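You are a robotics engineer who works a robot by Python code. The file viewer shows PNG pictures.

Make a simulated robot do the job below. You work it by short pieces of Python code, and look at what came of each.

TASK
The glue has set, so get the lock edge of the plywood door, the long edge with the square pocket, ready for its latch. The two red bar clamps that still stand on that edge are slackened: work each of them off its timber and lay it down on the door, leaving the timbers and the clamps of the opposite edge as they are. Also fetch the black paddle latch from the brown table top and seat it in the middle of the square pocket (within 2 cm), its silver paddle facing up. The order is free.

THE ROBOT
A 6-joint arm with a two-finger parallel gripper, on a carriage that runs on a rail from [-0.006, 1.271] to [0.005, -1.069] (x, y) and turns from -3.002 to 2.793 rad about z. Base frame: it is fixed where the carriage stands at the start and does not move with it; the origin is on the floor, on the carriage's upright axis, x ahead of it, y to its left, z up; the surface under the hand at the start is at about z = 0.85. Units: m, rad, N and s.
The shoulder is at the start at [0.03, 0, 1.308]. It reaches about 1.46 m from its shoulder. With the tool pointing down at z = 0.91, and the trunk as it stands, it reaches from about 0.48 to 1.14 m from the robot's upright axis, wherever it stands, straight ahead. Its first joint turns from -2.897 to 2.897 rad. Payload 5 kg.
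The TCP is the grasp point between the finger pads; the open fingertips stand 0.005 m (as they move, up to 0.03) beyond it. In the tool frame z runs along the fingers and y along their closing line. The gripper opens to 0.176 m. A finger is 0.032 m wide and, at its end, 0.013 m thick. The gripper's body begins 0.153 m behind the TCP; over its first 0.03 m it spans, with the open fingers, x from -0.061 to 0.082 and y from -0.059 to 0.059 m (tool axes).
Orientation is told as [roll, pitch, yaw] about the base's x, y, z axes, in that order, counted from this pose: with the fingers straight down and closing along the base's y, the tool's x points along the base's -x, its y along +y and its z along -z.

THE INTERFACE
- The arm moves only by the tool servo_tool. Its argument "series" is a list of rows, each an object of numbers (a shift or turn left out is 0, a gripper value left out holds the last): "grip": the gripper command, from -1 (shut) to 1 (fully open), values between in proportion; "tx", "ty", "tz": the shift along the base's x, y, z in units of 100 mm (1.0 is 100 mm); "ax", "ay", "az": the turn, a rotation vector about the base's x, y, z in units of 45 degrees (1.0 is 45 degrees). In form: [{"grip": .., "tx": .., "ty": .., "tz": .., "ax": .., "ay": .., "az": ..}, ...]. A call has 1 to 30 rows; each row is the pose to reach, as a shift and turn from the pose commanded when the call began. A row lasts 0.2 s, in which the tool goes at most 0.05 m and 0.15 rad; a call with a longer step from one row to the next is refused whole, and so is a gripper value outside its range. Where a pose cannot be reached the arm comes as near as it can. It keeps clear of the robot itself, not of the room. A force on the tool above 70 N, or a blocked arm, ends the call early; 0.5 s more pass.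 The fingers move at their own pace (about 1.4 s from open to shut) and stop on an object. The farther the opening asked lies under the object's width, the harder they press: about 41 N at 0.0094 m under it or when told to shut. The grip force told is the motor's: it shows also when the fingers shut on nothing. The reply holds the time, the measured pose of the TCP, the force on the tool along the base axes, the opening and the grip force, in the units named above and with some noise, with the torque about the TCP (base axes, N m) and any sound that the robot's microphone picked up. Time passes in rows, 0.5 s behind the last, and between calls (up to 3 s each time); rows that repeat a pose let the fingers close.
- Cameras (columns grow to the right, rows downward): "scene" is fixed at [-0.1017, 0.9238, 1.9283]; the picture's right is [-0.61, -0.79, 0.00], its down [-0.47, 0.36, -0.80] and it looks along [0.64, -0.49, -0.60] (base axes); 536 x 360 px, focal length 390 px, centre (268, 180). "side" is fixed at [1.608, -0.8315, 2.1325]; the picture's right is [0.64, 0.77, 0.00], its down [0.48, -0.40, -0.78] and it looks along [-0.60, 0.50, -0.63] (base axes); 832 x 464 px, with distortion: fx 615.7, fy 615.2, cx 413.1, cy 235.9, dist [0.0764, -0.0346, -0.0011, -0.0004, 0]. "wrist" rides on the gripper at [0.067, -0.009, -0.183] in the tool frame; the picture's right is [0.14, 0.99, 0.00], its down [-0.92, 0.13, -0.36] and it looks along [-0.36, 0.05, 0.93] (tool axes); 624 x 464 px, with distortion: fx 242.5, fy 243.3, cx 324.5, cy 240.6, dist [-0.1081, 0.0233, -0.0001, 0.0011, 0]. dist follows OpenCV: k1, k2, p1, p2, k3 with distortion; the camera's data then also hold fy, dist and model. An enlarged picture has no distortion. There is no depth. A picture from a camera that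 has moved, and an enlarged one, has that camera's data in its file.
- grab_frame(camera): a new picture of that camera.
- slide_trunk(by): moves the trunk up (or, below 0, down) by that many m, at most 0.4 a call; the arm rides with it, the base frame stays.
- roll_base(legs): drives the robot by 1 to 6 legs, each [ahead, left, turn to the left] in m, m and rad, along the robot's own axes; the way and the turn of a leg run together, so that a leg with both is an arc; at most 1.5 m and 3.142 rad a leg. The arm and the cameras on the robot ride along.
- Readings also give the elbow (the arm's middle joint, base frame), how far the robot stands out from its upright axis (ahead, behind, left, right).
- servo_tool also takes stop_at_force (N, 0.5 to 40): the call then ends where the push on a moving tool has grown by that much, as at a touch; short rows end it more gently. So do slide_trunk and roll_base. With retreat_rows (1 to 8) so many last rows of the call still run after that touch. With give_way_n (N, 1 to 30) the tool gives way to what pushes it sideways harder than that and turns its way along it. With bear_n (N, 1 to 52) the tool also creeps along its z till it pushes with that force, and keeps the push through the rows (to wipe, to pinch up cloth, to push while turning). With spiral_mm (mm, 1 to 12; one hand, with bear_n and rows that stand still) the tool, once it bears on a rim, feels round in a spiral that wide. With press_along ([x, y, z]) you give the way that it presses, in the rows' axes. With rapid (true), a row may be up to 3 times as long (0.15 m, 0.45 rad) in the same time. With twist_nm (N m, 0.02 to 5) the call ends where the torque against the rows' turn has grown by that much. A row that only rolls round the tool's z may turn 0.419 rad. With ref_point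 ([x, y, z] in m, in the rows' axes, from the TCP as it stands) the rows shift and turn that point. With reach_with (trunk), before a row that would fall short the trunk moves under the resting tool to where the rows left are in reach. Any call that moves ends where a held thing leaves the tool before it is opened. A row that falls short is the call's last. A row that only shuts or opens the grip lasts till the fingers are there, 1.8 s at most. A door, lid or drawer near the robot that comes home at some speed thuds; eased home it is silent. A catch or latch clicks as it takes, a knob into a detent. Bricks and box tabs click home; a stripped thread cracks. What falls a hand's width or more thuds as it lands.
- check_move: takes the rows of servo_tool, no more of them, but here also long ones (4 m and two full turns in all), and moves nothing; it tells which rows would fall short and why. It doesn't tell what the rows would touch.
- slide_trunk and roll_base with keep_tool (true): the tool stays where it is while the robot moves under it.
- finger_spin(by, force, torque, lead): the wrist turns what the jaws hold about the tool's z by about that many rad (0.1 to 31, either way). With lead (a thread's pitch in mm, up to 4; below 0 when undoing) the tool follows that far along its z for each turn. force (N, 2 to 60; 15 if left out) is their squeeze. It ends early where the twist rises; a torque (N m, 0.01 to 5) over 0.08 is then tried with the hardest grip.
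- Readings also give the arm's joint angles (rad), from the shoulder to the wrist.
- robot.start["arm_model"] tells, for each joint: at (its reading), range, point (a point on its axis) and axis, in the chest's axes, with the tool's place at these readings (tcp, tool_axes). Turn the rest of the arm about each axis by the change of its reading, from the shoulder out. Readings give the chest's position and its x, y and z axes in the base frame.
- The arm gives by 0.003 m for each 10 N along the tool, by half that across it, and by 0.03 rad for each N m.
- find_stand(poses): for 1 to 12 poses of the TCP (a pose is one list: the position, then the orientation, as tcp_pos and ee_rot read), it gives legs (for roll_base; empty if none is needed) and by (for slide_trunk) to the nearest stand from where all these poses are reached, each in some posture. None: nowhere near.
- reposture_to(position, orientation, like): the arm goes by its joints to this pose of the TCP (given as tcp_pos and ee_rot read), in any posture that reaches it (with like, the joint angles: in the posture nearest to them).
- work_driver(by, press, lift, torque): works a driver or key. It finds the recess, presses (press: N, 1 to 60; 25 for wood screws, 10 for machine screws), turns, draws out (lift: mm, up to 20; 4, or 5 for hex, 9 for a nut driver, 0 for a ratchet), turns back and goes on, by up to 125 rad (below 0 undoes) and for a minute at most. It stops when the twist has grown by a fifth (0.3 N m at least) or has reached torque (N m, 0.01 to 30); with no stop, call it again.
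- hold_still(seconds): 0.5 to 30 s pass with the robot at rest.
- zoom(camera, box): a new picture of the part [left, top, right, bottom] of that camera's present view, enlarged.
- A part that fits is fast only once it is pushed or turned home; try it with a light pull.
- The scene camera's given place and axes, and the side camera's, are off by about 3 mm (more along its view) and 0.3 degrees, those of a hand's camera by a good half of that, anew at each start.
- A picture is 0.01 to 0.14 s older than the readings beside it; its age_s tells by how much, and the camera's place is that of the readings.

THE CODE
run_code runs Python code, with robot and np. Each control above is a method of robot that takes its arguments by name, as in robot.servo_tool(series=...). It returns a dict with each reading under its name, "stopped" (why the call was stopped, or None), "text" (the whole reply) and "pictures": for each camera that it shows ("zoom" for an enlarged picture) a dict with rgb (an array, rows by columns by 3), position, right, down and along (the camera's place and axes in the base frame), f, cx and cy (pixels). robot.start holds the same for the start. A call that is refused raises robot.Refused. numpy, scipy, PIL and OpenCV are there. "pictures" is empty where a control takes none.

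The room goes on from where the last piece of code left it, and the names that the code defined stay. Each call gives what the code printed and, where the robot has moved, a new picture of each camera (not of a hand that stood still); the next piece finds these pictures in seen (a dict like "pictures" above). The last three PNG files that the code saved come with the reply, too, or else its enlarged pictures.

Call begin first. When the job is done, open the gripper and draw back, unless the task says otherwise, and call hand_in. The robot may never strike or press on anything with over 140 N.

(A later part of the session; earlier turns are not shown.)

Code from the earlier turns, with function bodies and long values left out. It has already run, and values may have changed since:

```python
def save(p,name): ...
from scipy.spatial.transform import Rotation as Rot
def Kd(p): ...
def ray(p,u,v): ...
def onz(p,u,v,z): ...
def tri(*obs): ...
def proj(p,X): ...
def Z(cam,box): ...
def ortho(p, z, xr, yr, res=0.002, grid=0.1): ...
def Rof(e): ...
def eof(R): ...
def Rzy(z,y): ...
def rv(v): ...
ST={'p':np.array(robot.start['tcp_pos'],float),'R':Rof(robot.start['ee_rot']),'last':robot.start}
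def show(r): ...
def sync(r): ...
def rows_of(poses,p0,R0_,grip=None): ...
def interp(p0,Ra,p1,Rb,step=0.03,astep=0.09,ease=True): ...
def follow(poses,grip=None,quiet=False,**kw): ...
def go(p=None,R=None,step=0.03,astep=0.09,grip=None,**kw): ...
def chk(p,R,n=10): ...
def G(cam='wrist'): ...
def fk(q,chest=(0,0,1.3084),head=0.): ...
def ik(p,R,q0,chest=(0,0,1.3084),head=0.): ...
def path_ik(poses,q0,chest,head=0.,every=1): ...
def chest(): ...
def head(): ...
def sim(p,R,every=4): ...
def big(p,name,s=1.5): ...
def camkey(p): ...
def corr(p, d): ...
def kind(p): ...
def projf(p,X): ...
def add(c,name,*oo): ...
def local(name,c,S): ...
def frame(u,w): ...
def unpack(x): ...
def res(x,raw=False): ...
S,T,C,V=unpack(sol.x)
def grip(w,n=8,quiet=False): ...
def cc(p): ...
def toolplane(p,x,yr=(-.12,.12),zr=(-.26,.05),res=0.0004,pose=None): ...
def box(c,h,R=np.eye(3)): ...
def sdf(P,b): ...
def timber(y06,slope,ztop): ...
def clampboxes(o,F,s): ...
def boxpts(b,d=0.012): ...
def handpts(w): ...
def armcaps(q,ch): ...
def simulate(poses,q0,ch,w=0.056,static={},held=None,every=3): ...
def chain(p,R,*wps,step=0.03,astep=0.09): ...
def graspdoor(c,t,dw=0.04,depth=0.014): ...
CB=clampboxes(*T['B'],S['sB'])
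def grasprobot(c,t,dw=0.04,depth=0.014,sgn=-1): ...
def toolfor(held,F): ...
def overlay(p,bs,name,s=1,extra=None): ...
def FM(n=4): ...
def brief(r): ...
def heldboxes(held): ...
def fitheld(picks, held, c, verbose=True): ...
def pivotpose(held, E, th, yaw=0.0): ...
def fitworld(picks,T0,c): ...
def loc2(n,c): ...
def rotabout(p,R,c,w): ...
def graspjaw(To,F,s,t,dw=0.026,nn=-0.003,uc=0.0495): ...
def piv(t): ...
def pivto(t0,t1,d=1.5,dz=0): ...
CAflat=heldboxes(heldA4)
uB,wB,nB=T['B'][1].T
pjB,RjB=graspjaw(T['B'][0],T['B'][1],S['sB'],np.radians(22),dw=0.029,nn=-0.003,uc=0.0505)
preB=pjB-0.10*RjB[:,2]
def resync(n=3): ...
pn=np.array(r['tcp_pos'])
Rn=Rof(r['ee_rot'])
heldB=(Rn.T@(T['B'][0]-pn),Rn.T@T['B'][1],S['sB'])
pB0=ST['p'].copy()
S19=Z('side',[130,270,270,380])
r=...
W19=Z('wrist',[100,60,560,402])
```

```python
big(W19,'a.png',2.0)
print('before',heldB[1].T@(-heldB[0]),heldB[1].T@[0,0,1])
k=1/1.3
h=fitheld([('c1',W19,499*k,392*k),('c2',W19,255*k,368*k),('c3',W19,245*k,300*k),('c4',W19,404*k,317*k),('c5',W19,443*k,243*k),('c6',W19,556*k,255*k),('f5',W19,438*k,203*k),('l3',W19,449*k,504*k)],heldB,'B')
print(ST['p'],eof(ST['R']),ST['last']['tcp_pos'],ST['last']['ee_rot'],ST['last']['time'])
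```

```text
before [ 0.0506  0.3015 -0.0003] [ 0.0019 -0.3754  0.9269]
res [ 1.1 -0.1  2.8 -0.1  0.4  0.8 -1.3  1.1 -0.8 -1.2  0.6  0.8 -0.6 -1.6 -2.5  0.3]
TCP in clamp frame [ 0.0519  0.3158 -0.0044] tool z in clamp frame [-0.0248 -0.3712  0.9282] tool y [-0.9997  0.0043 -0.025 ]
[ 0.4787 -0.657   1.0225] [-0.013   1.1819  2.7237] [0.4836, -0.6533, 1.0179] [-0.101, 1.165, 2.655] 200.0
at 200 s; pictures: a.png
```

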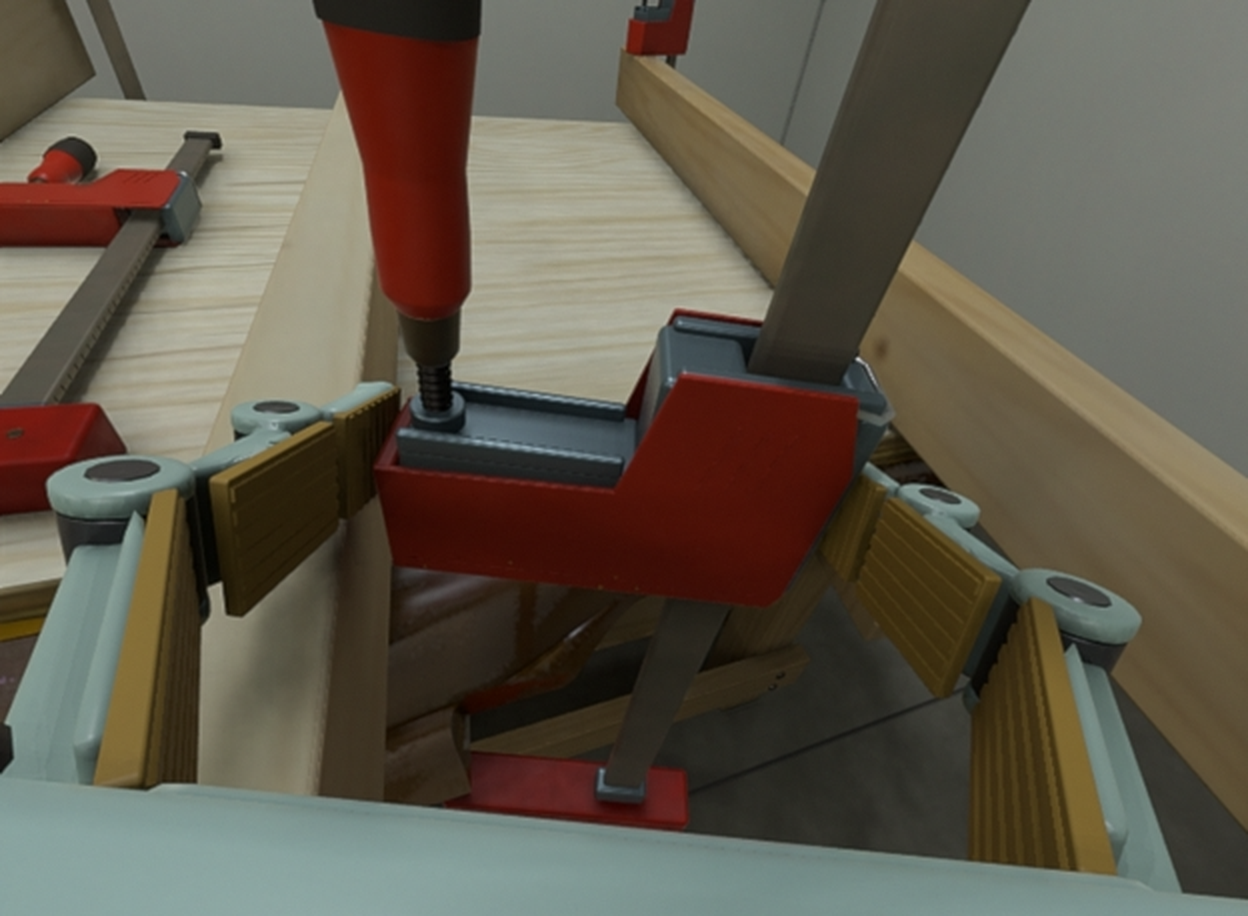

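```python
p=ST['p'].copy();R=ST['R']
rel=[(-0.025,0,0.033),(-0.062,0.005,0.045),(-0.079,0.045,0.045),(-0.079,0.09,0.042),(-0.079,0.115,0.031),(-0.079,0.117,0.021)]
r=follow([(p+np.array(d),R) for d in rel],quiet=True);brief(r)
for k in range(6):
    r=follow([(ST['p']-[0,0,0.0015 if k==0 else 0.003],ST['R'])]*2,quiet=True);brief(r)
    if r.get('mean force',r['contact_force'])[2]>-3: break
W20=Z('wrist',[100,60,560,402]);big(W20,'a.png',2)
S20=Z('side',[100,200,280,400])
big(S20,'b.png',1.5)
print(ST['p'],r['time'])
```

```text
p [ 0.3961 -0.5463  1.0456] F [-8.1, -6.6, -15.1] M [-2.32, 1.03, -0.49] w 0.1481 
p [ 0.3959 -0.5445  1.0445] F [-9.5, -5.7, -17.1] M [-2.55, 1.16, -0.53] w 0.1481 
p [ 0.3975 -0.5407  1.0438] F [-4.0, 1.6, -7.7] M [-0.48, 0.54, -0.22] w 0.1474 
p [ 0.3954 -0.5449  1.0441] F [-11.3, -6.0, -2.1] M [-2.87, 1.1, -0.57] w 0.1479 
[ 0.3997 -0.54    1.036 ] 204.2
at 204 s; pictures: scene, wrist, side, a.png, b.png
```

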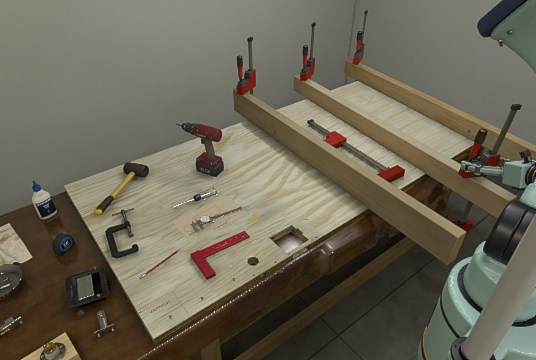

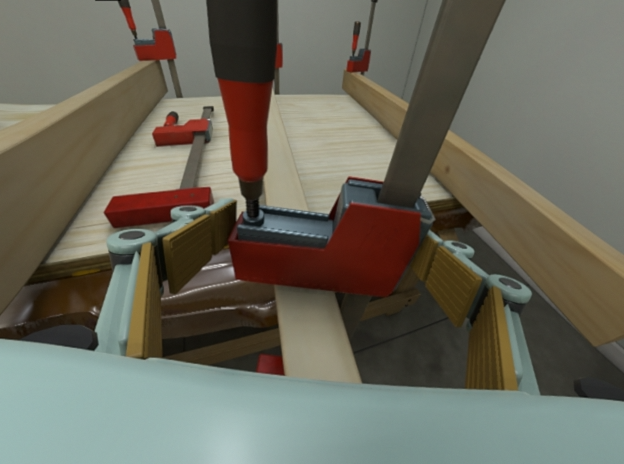

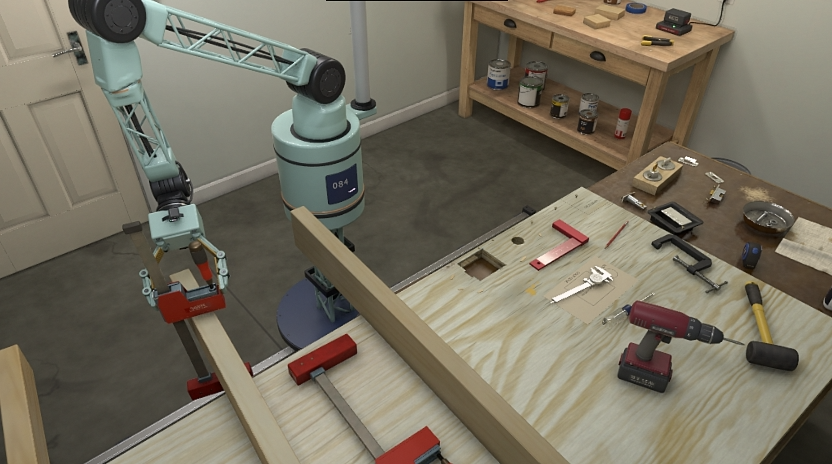

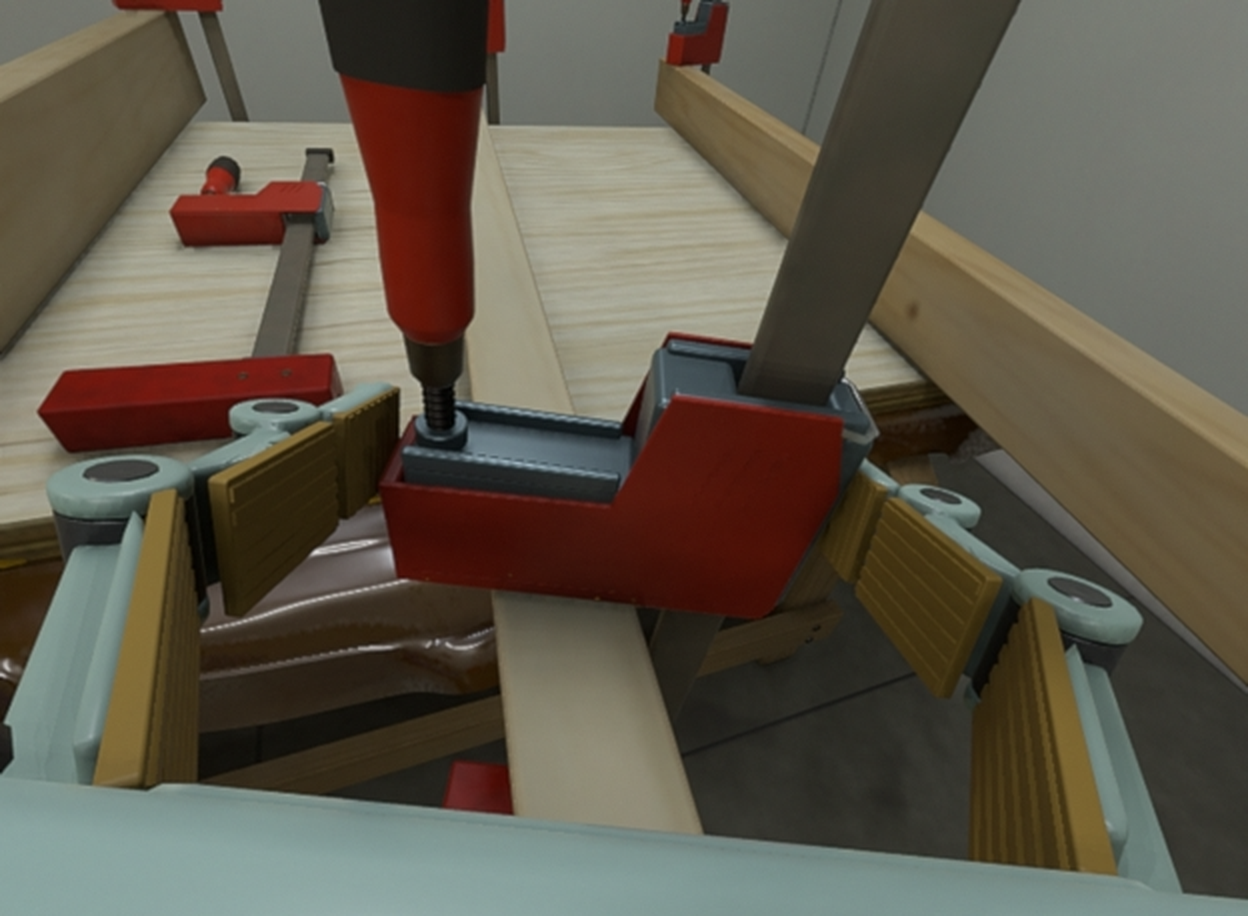

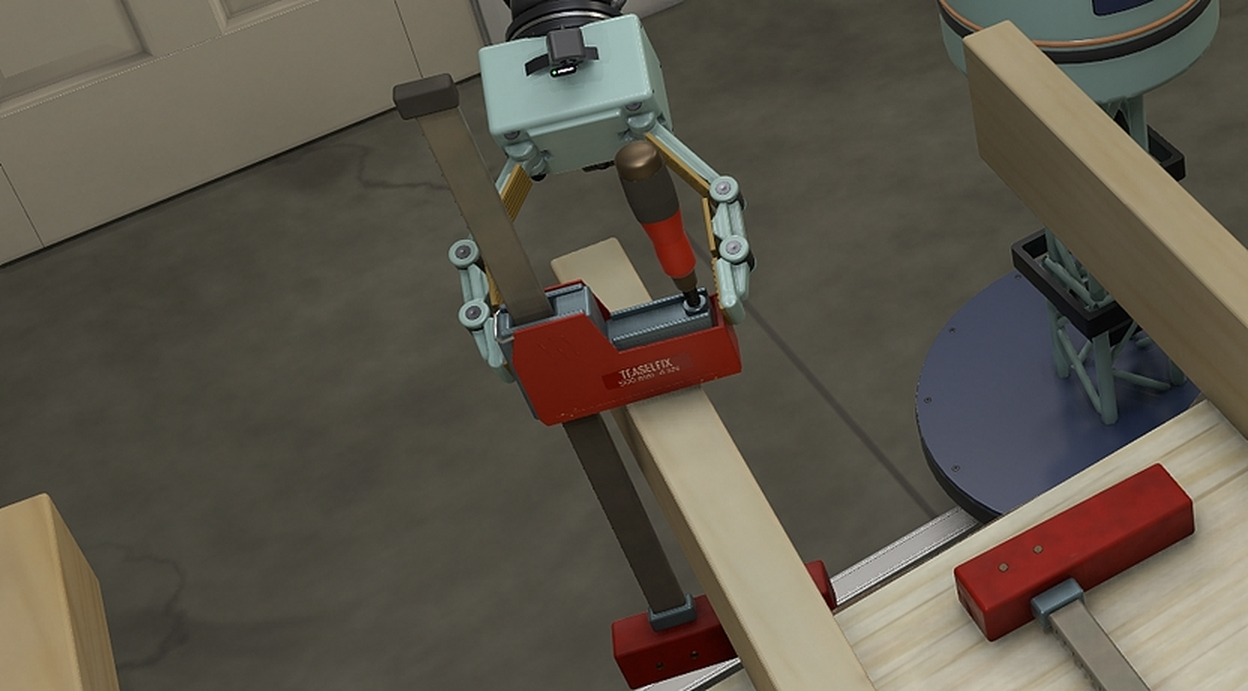

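```python
def wrow(w): return {'grip':w/0.088-1}
r=robot.servo_tool(series=[wrow(0.1412)]*3+[wrow(0.1445)]*6);brief(r);print(r['gripper_force'])
r=robot.servo_tool(series=[wrow(0.1477)]*5);brief(r);print(r['gripper_force'])
r=robot.servo_tool(series=[wrow(0.156)]*6);brief(r);print(r['gripper_force']);ST['last']=r
r=robot.hold_still(seconds=1.5);brief(r);ST['last']=r
W21=Z('wrist',[100,60,560,402]);big(W21,'a.png',2)
S21=Z('side',[100,200,280,400]);big(S21,'b.png',1.5)
```

```text
p [ 0.3947 -0.5446  1.0494] F [-0.79, -0.34, -5.78] M [-1.21, 0.23, -0.42] w 0.1479 
25.3
p [ 0.3972 -0.5437  1.0479] F [0.84, 0.7, 1.04] M [-0.03, -0.02, 0.04] w 0.1484 
3.2
p [ 0.3968 -0.5439  1.0465] F [0.37, 0.14, 0.69] M [0.0, 0.01, 0.0] w 0.1566 
0.1
p [ 0.3968 -0.5439  1.0465] F [0.08, -0.07, -0.1] M [-0.02, 0.0, 0.03] w 0.1566
at 211 s; pictures: scene, wrist, side, a.png, b.png
```

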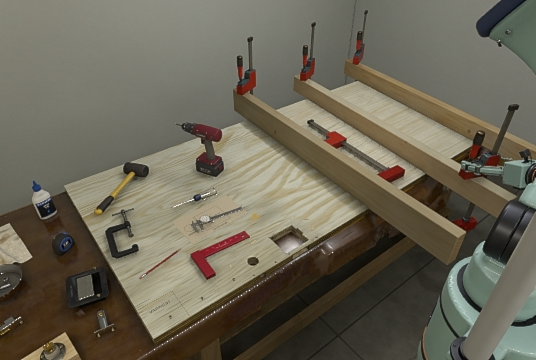

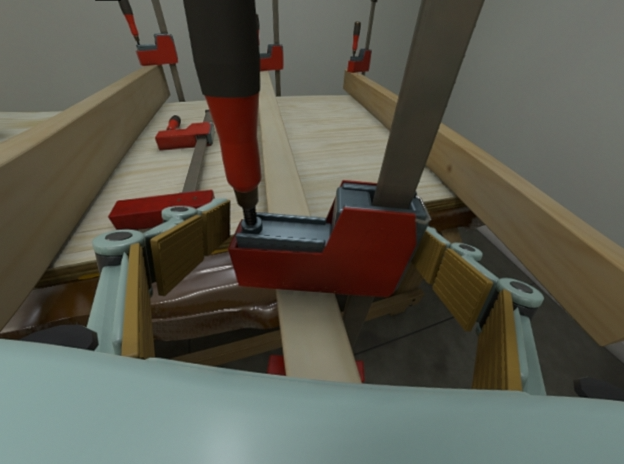

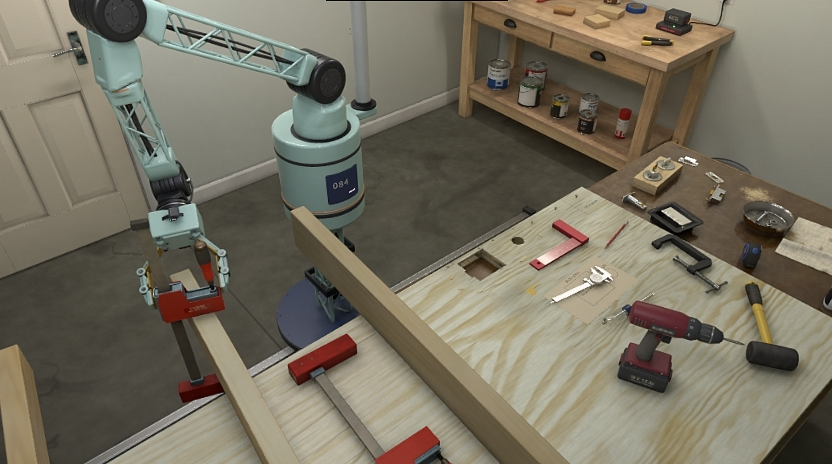

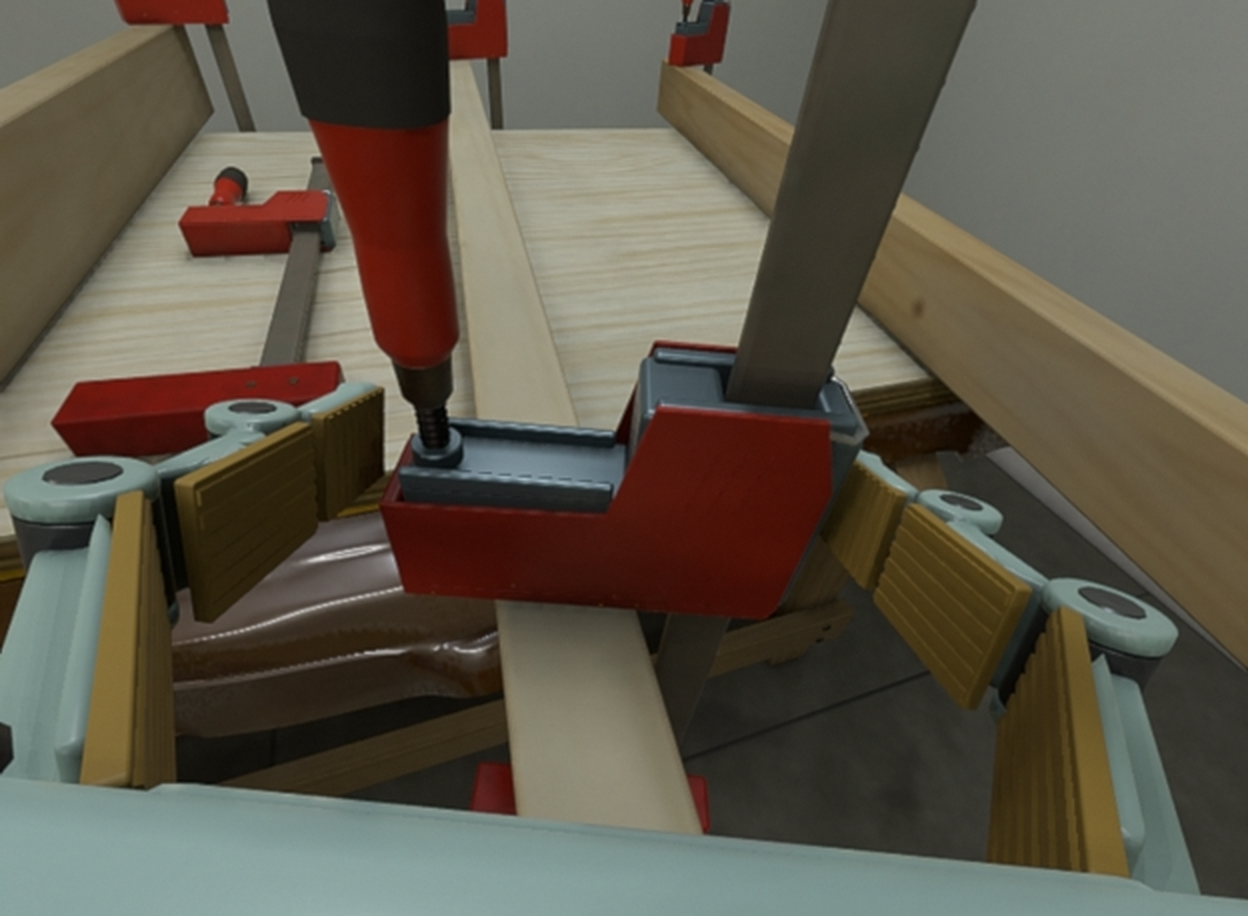

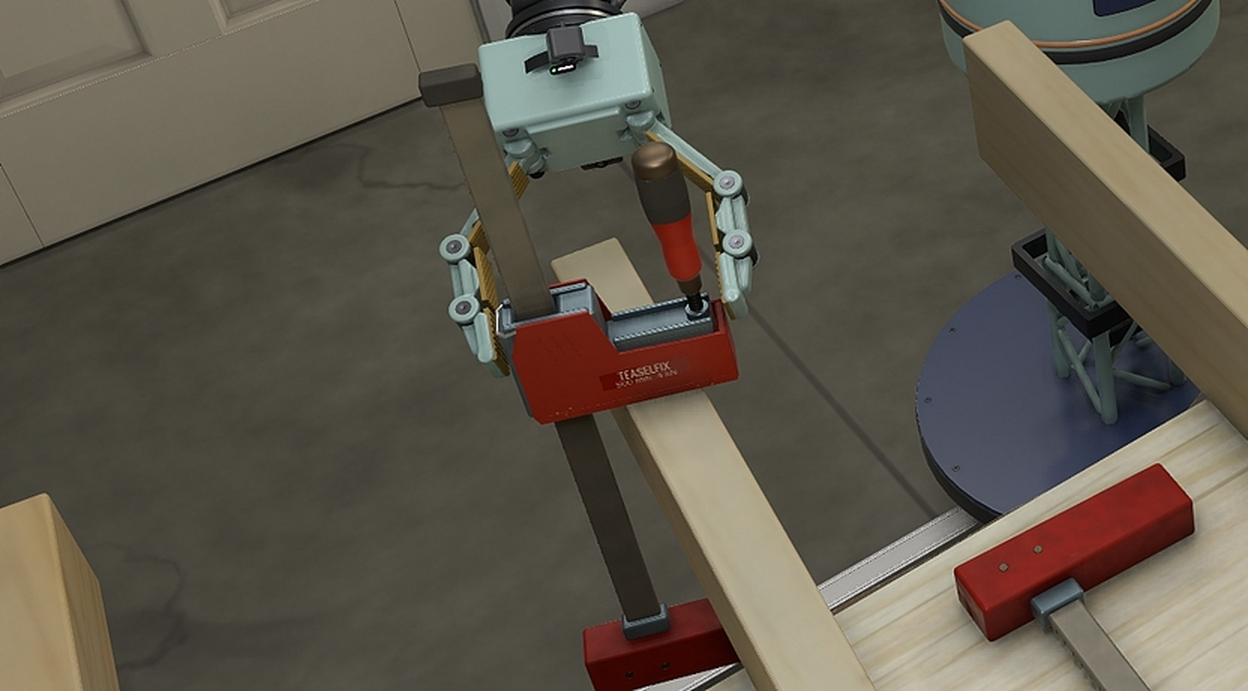

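```python
resync(2);print(ST['p'],eof(ST['R']))
k=0.5;k2=1/1.5
pk=[('c1',W21,770*k,618*k),('c2',W21,406*k,593*k),('c3',W21,383*k,501*k),('c4',W21,607*k,513*k),('c5',W21,659*k,406*k),('c6',W21,829*k,422*k),('f5',W21,654*k,342*k),
('f1',S21,543*k2,423*k2),('f2',S21,738*k2,379*k2),('f3',S21,728*k2,330*k2),('f4',S21,617*k2,352*k2),('f5',S21,590*k2,310*k2),('f6',S21,516*k2,325*k2),('cap',S21,449*k2,71*k2),('hand',S21,653*k2,150*k2),('l2',S21,584*k2,630*k2),('l3',S21,586*k2,661*k2)]
TB=fitworld(pk,(T['B'][0]+[-0.115,0.03,0],T['B'][1]),'B')
TB=(TB[0],frame(TB[1][:,0],[0,0,1]));CB=clampboxes(*TB,S['sB']);uB,wB,nB=TB[1].T
def graspbar(To,F,t,ww,depth=0.021):
    u,w,n=F.T;z=n*np.cos(t)-w*np.sin(t)
    return To+w*ww+u*0.002-z*(0.028-depth),Rzy(z,-u)
pb,Rb=graspbar(*TB,np.radians(10),0.505);print(pb)
st={'cB':CB,'cA':CAflat}
back=ST['p']-0.075*ST['R'][:,2]
q=simulate(chain(ST['p'],ST['R'],(back,None)),ST['last']['joint angles'],chest(),w=0.17,static=st,every=2)
q=simulate(chain(back,ST['R'],(pb-0.075*Rb[:,2],Rb),(pb,None)),q,chest(),w=0.06,static=st,every=2)
heldB=(Rb.T@(TB[0]-pb),Rb.T@TB[1],S['sB'])
Fb=frame([0.10,1,0],[0,0,1]);Rb2=toolfor(heldB,Fb)
way=[(pb+[0,0,0.03],None),(np.array([0.37,-0.72,1.26]),None),(np.array([0.42,-0.80,1.30]),Rb2),(np.array([0.42,-0.80,1.48]),None),(np.array([0.635,-0.835,1.48]),None)]
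q=simulate(chain(pb,Rb,*way),q,chest(),w=0.027,static={'cA':CAflat},held=heldB,every=2)
overlay(S21,CB,'b.png',1.5)
```

```text
[ 0.3968 -0.5439  1.0465] [-0.153  1.166  2.608]
res [-0.2 -0.2  0.6 -0.6 -0.5 -0.3  0.8  1.  -0.1  0.4  1.2  0.1  0.5 -0.4 -0.7 -0.6  0.3 -0.5 -0.9 -0.5  0.8 -0.1 -0.1 -0.4  0.6 -0.3  0.9  1.6  0.8  1.3  0.4
 -0.2  0.2  1.1]
o [ 0.3806 -0.5896  0.7188] u [0.3703 0.9289 0.0035] w [-0.002  -0.0029  1.    ] n [ 0.9289 -0.3703  0.0008]
[ 0.375  -0.5852  1.225 ]
0 [ 0.39  -0.541  1.05 ] [ 1.43  0.95  2.33  2.12  1.24 -0.06] dq0.01  fing-cB:8 body-tB:61 fing-tB:69 arm-tB:100
2 [ 0.354 -0.527  1.066] [ 1.5   0.92  2.37  2.06  1.24 -0.08] dq0.04  fing-cB:19 fing-tB:77 body-tB:85 arm-tB:129
4 [ 0.332 -0.519  1.076] [ 1.54  0.9   2.4   2.03  1.24 -0.09] dq0.01  fing-cB:42 fing-tB:80 body-tB:104 arm-tA:146
0 [ 0.331 -0.521  1.085] [ 1.54  0.89  2.4   2.02  1.24 -0.08] dq0.01  fing-cB:22 fing-tB:68 body-tB:111 arm-tA:146
2 [ 0.324 -0.532  1.13 ] [ 1.57  0.84  2.39  1.97  1.28 -0.05] dq0.03  fing-cB:30 fing-tB:116 body-tB:143 arm-tA:146
4 [ 0.315 -0.545  1.184] [1.6  0.78 2.38 1.93 1.33 0.  ] dq0.03  fing-cB:42 arm-tA:146 fing-tB:172 body-tB:183
6 [ 0.308 -0.556  1.229] [1.62 0.74 2.36 1.89 1.37 0.04] dq0.02  fing-cB:46 arm-tA:146 body-cB:211 body-tB:216
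8 [ 0.314 -0.561  1.237] [1.61 0.73 2.35 1.9  1.38 0.05] dq0.01  fing-cB:39 arm-tA:146 body-cB:204 body-tB:219
10 [ 0.352 -0.576  1.229] [1.54 0.75 2.32 1.97 1.37 0.07] dq0.04  fing-cB:13 arm-tA:146 body-cB:163 arm-cB:194
12 [ 0.375 -0.585  1.225] [1.5  0.76 2.3  2.01 1.36 0.08] dq0.01  fing-cB:13 body-cB:138 arm-tA:146 arm-cB:169
0 [ 0.375 -0.585  1.24 ] [1.5  0.73 2.3  2.   1.35 0.1 ] dq0.03  clamp-tB:14 clamp-door:143 arm-tA:146 arm-held:169
2 [ 0.375 -0.594  1.255] [1.5  0.71 2.28 1.99 1.33 0.14] dq0.02  clamp-tB:27 clamp-door:138 arm-tA:146 arm-held:169
4 [ 0.373 -0.639  1.257] [1.51 0.73 2.18 1.97 1.3  0.22] dq0.06  clamp-tB:31 clamp-door:139 arm-tA:146 arm-held:169
6 [ 0.371 -0.693  1.259] [1.52 0.76 2.06 1.93 1.27 0.31] dq0.06  clamp-tB:37 clamp-door:140 arm-tA:146 arm-held:169
8 [ 0.37 -0.72  1.26] [1.52 0.78 2.   1.92 1.26 0.35] dq0.02  clamp-tB:56 clamp-door:141 arm-tA:146 clamp-tC:167
10 [ 0.382 -0.74   1.27 ] [1.52 0.79 1.9  1.83 1.26 0.44] dq0.07  clamp-tB:75 clamp-door:134 arm-tA:146 clamp-tC:153
12 [ 0.408 -0.78   1.29 ] [1.5  0.85 1.68 1.66 1.29 0.63] dq0.11  clamp-tB:117 clamp-door:122 clamp-tC:128 arm-tA:146
14 [ 0.42 -0.8   1.3 ] [1.5  0.88 1.56 1.59 1.33 0.72] dq0.04  clamp-tC:110 clamp-door:118 clamp-tB:138 arm-tA:146
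16 [ 0.42 -0.8   1.33] [1.5  0.85 1.55 1.58 1.33 0.76] dq0.03  clamp-tC:102 clamp-door:118 clamp-tB:133 arm-tA:146
18 [ 0.42 -0.8   1.39] [1.5  0.79 1.53 1.56 1.33 0.84] dq0.04  clamp-tC:78 clamp-tB:115 clamp-door:118 arm-tA:146
20 [ 0.42 -0.8   1.45] [1.5  0.74 1.49 1.54 1.33 0.93] dq0.05  clamp-tC:78 clamp-tB:115 clamp-door:118 arm-tA:146
22 [ 0.42 -0.8   1.48] [1.5  0.71 1.47 1.53 1.33 0.98] dq0.02  clamp-tC:78 clamp-tB:115 clamp-door:124 arm-tA:146
24 [ 0.447 -0.804  1.48 ] [1.47 0.72 1.45 1.54 1.3  0.99] dq0.02  clamp-tC:78 clamp-door:99 clamp-tB:116 arm-tA:146
26 [ 0.501 -0.813  1.48 ] [1.41 0.74 1.41 1.56 1.26 1.02] dq0.03  clamp-door:53 clamp-tC:77 clamp-tB:119 arm-tA:146
28 [ 0.554 -0.822  1.48 ] [1.35 0.77 1.35 1.58 1.21 1.05] dq0.03  clamp-door:38 clamp-tC:77 clamp-tB:122 arm-tA:146
30 [ 0.608 -0.831  1.48 ] [1.3  0.8  1.28 1.6  1.16 1.09] dq0.04  clamp-door:38 clamp-tC:76 clamp-tB:125 arm-tA:146
32 [ 0.635 -0.835  1.48 ] [1.27 0.82 1.23 1.6  1.14 1.11] dq0.01  clamp-door:38 clamp-tC:76 clamp-tB:126 arm-tA:146
at 212 s; pictures: scene, wrist, side, b.png
```

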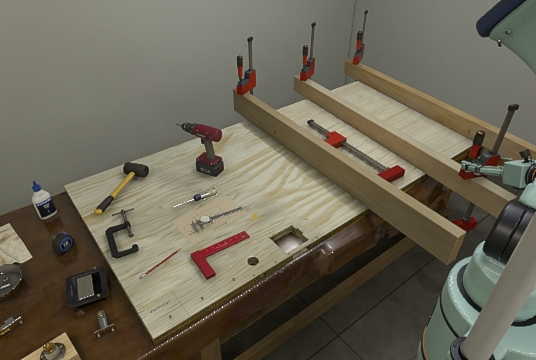

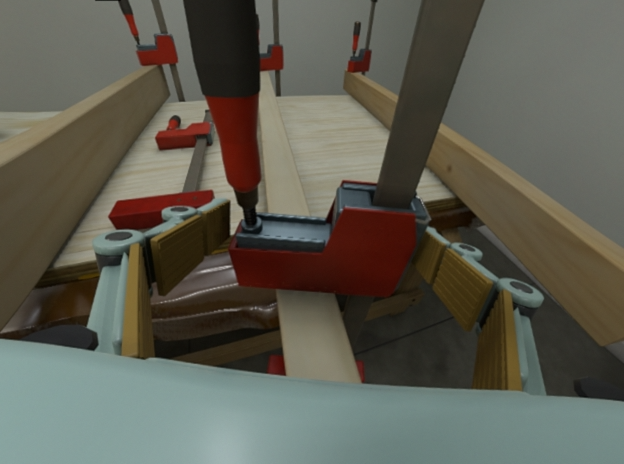

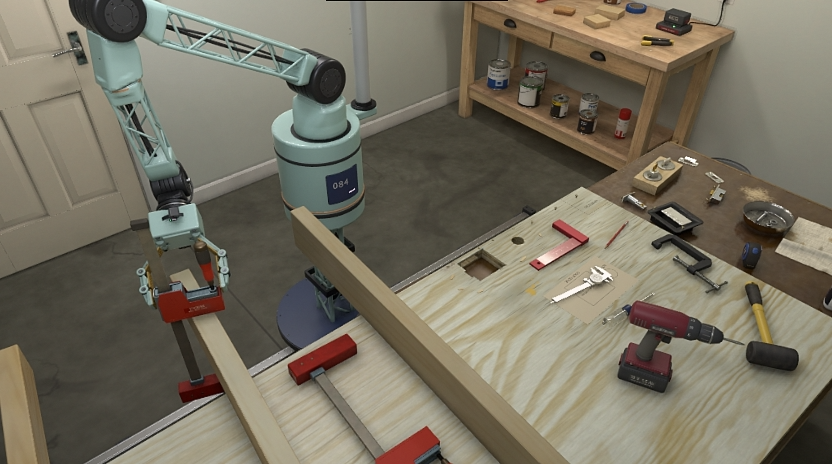

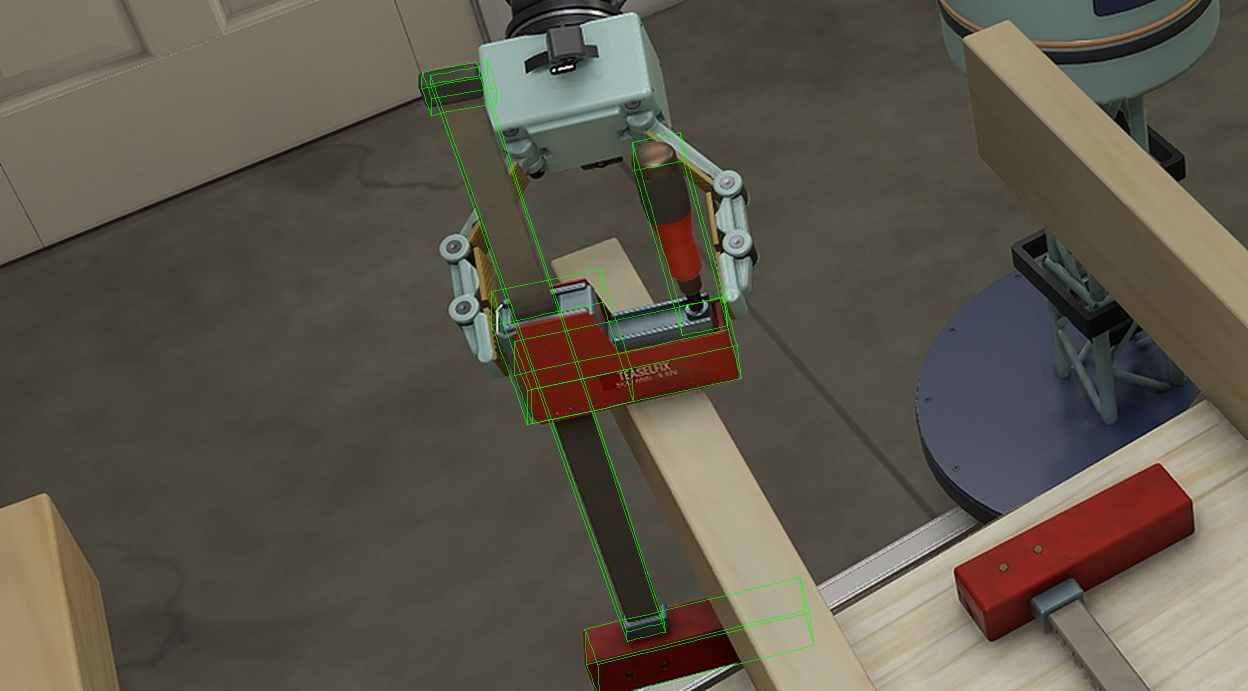

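```python
pb,Rb=graspbar(*TB,np.radians(10),0.495)
r=grip(0.176,4,quiet=True);brief(r)
r=go(ST['p']-0.085*ST['R'][:,2],step=0.015,quiet=True);brief(r)
r=go(pb-0.085*Rb[:,2],Rb,quiet=True);brief(r)
r=grip(0.06,6,quiet=True)
resync(2)
r=go(pb-0.045*Rb[:,2],Rb,step=0.012)
W22=Z('wrist',[180,110,460,318]);overlay(W22,CB,'ov.png',1.5)
```

```text
p [ 0.3968 -0.5439  1.0465] F [-0.19, -0.02, 0.08] M [0.0, 0.0, -0.04] w 0.1763 
p [ 0.3267 -0.5138  1.0714] F [0.6, -0.3, -0.6] M [0.01, 0.0, 0.02] w 0.1763 
p [ 0.3001 -0.5521  1.2213] F [0.0, -0.5, -0.4] M [0.01, 0.0, 0.02] w 0.1763 
t 222.8 stop None p [ 0.3324 -0.5683  1.2231] rot [-0.005  1.397  2.76 ] F [0.5, 0.0, -0.1] M [0.01, -0.01, -0.01] w 0.0606 g 0.1 q [1.574, 0.759, 0.0, 2.337, 1.936, 1.382, 0.044]
   > joints allow a turn about the tool's z of: [2.967, -2.967]
at 223 s; pictures: scene, wrist, side, ov.png
```

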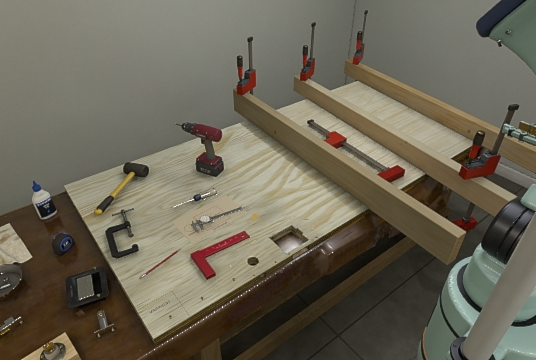

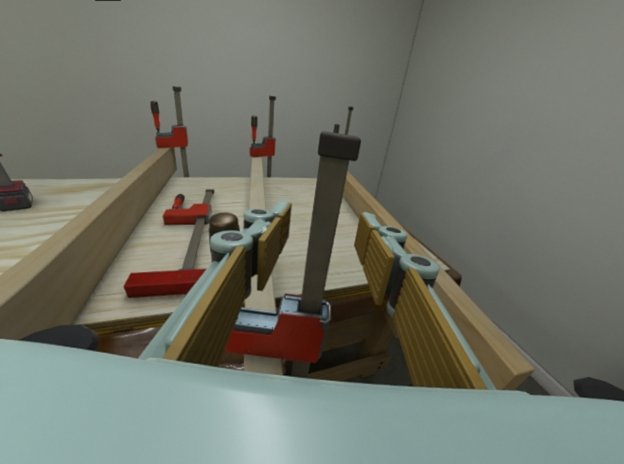

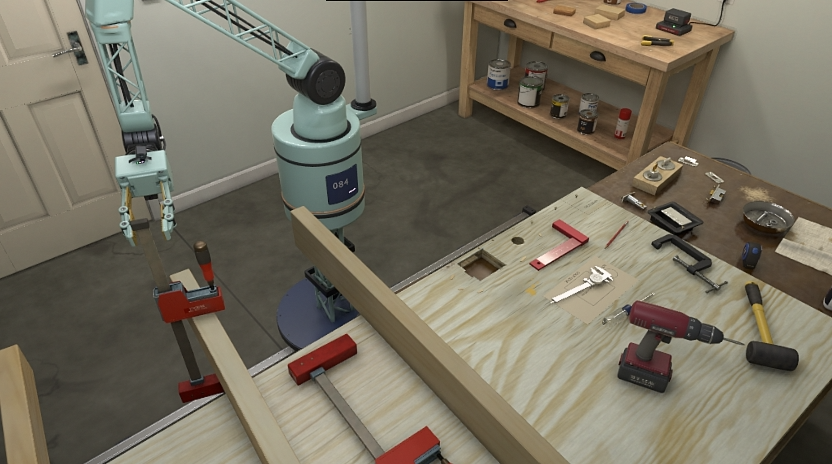

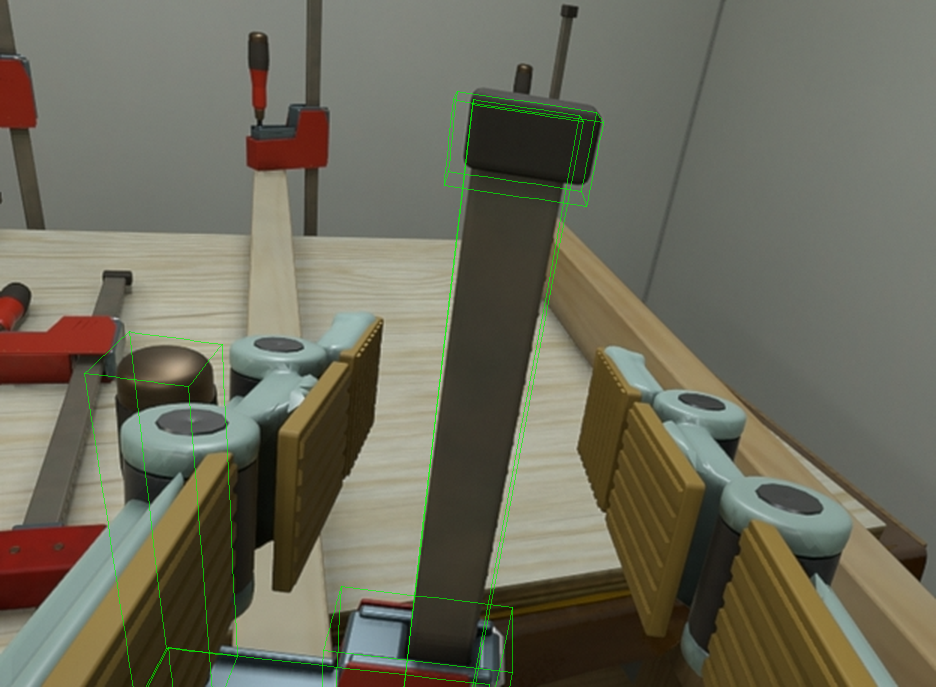

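```python
r=go(pb-0.001*uB+0.001*nB,step=0.01,quiet=True);brief(r)
if np.linalg.norm(r['contact_force'])<2.5:
    r=robot.servo_tool(series=[wrow(w) for w in (0.048,0.038,0.031,0.026,0.022,0.016,0.008,0,0,0,0)]);show(r);ST['last']=r
pn=np.array(r['tcp_pos']);Rn=Rof(r['ee_rot'])
heldB=(Rn.T@(TB[0]-pn),Rn.T@TB[1],S['sB'])
W23=Z('wrist',[150,80,510,400]);overlay(W23,CB,'ov.png',1.5)
S23=Z('side',[100,190,220,300]);overlay(S23,CB,'ov2.png',1.2)
```

```text
p [ 0.3744 -0.586   1.2147] F [0.7, -0.1, 0.0] M [0.01, -0.05, -0.02] w 0.0606 
t 227.2 stop None p [ 0.3745 -0.5861  1.2144] rot [-0.025  1.398  2.74 ] F [-0.3, 0.1, -0.1] M [0.02, 0.01, 0.04] w 0.0268 g 39.5 q [1.501, 0.78, 0.0, 2.293, 2.005, 1.37, 0.066]
   > mean force: [0.02, 0.13, 0.17]
   > joints allow a turn about the tool's z of: [2.793, -2.967]
at 227 s; pictures: scene, wrist, side, ov.png, ov2.png
```

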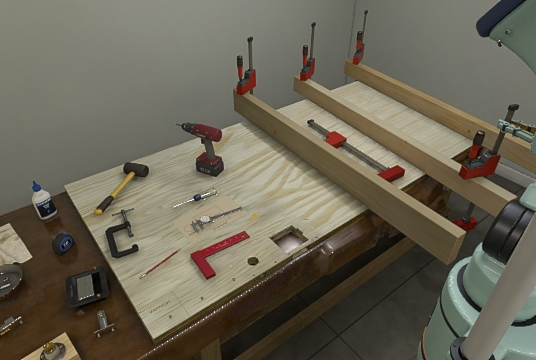

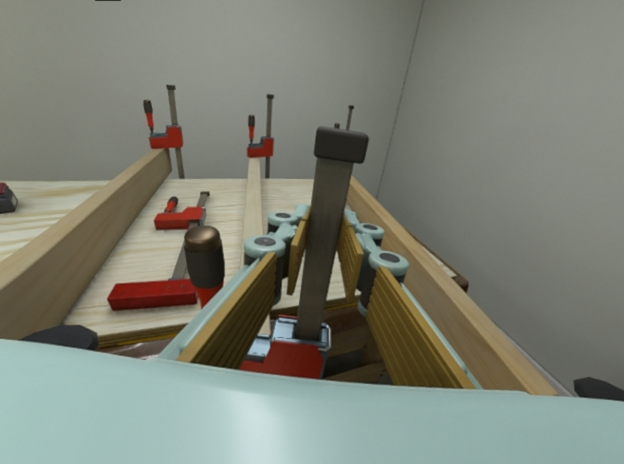

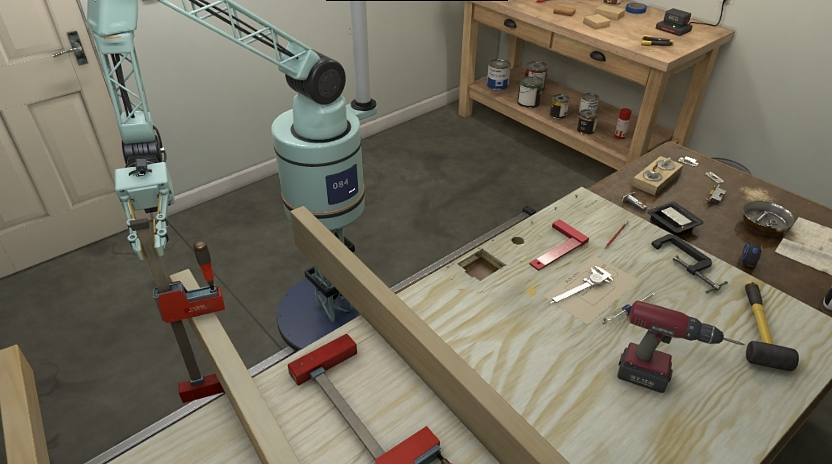

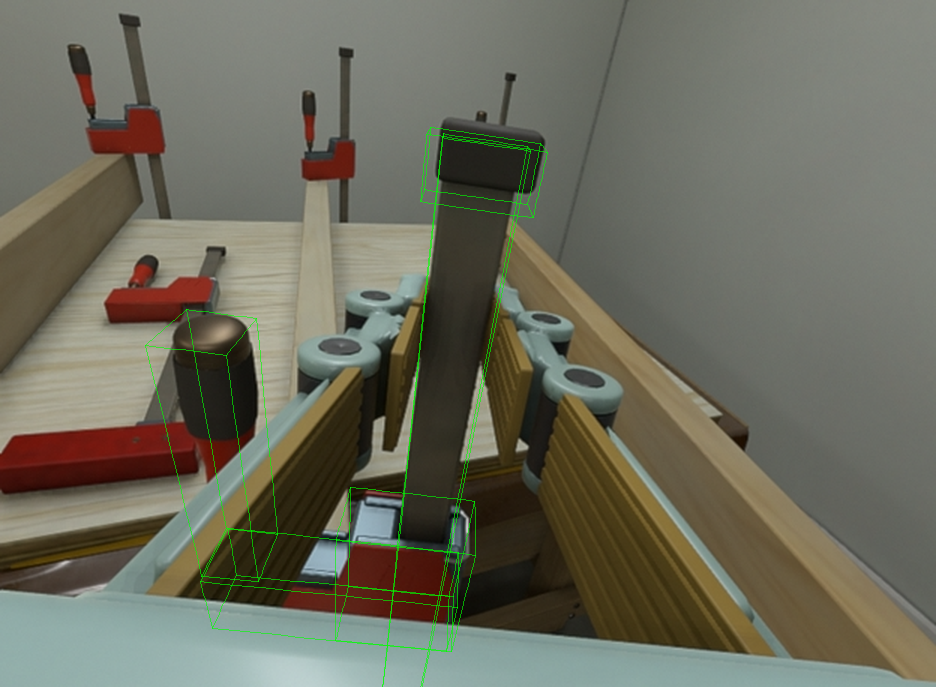

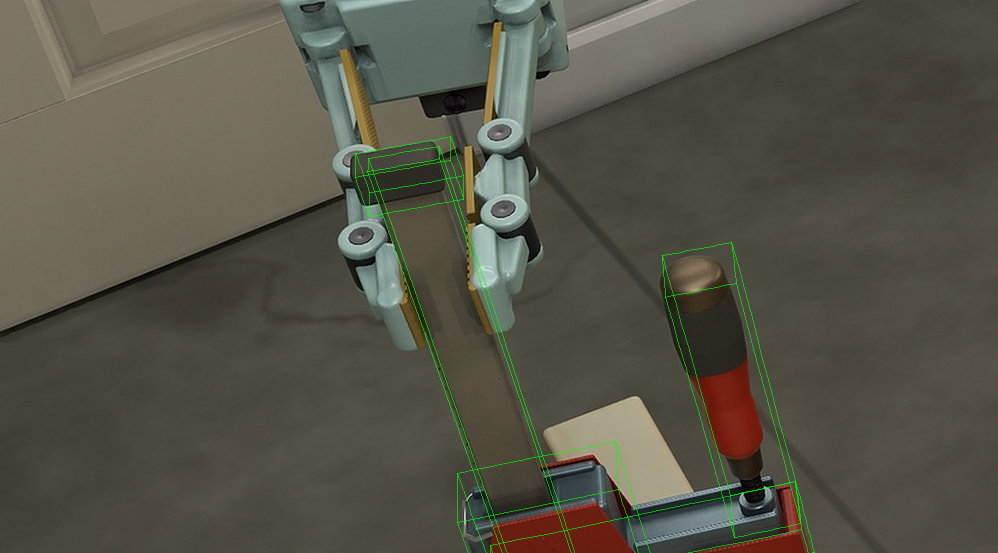

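```python
r=go(ST['p']+[0,0,0.025],step=0.006,quiet=True);brief(r)
for s in (0.55,0.62,0.7,0.58,0.66):
    r=robot.hold_still(seconds=s);brief(r)
ST['last']=r
W24=Z('wrist',[150,80,510,400]);overlay(W24,heldboxes(heldB),'ov.png',1.5)
S24=Z('side',[90,180,290,420]);overlay(S24,heldboxes(heldB),'ov2.png',1.5)
```

```text
p [ 0.3751 -0.5862  1.2389] F [1.0, 1.4, -20.8] M [0.09, 0.7, 0.21] w 0.0268 
p [ 0.3751 -0.5866  1.2387] F [0.03, 0.23, -21.21] M [0.11, 0.63, 0.23] w 0.0268 
p [ 0.3746 -0.5865  1.2398] F [0.13, -0.14, -20.95] M [-0.28, 0.27, 0.15] w 0.0268 
p [ 0.3744 -0.5865  1.2393] F [0.28, -0.1, -20.9] M [-0.17, 0.02, 0.14] w 0.0268 
p [ 0.3746 -0.5865  1.2397] F [-0.18, -0.01, -20.73] M [-0.23, 0.18, 0.14] w 0.0268 
p [ 0.3744 -0.5872  1.2396] F [0.6, 0.15, -21.55] M [-0.16, 0.11, 0.13] w 0.0268
at 233 s; pictures: scene, wrist, side, ov.png, ov2.png
```

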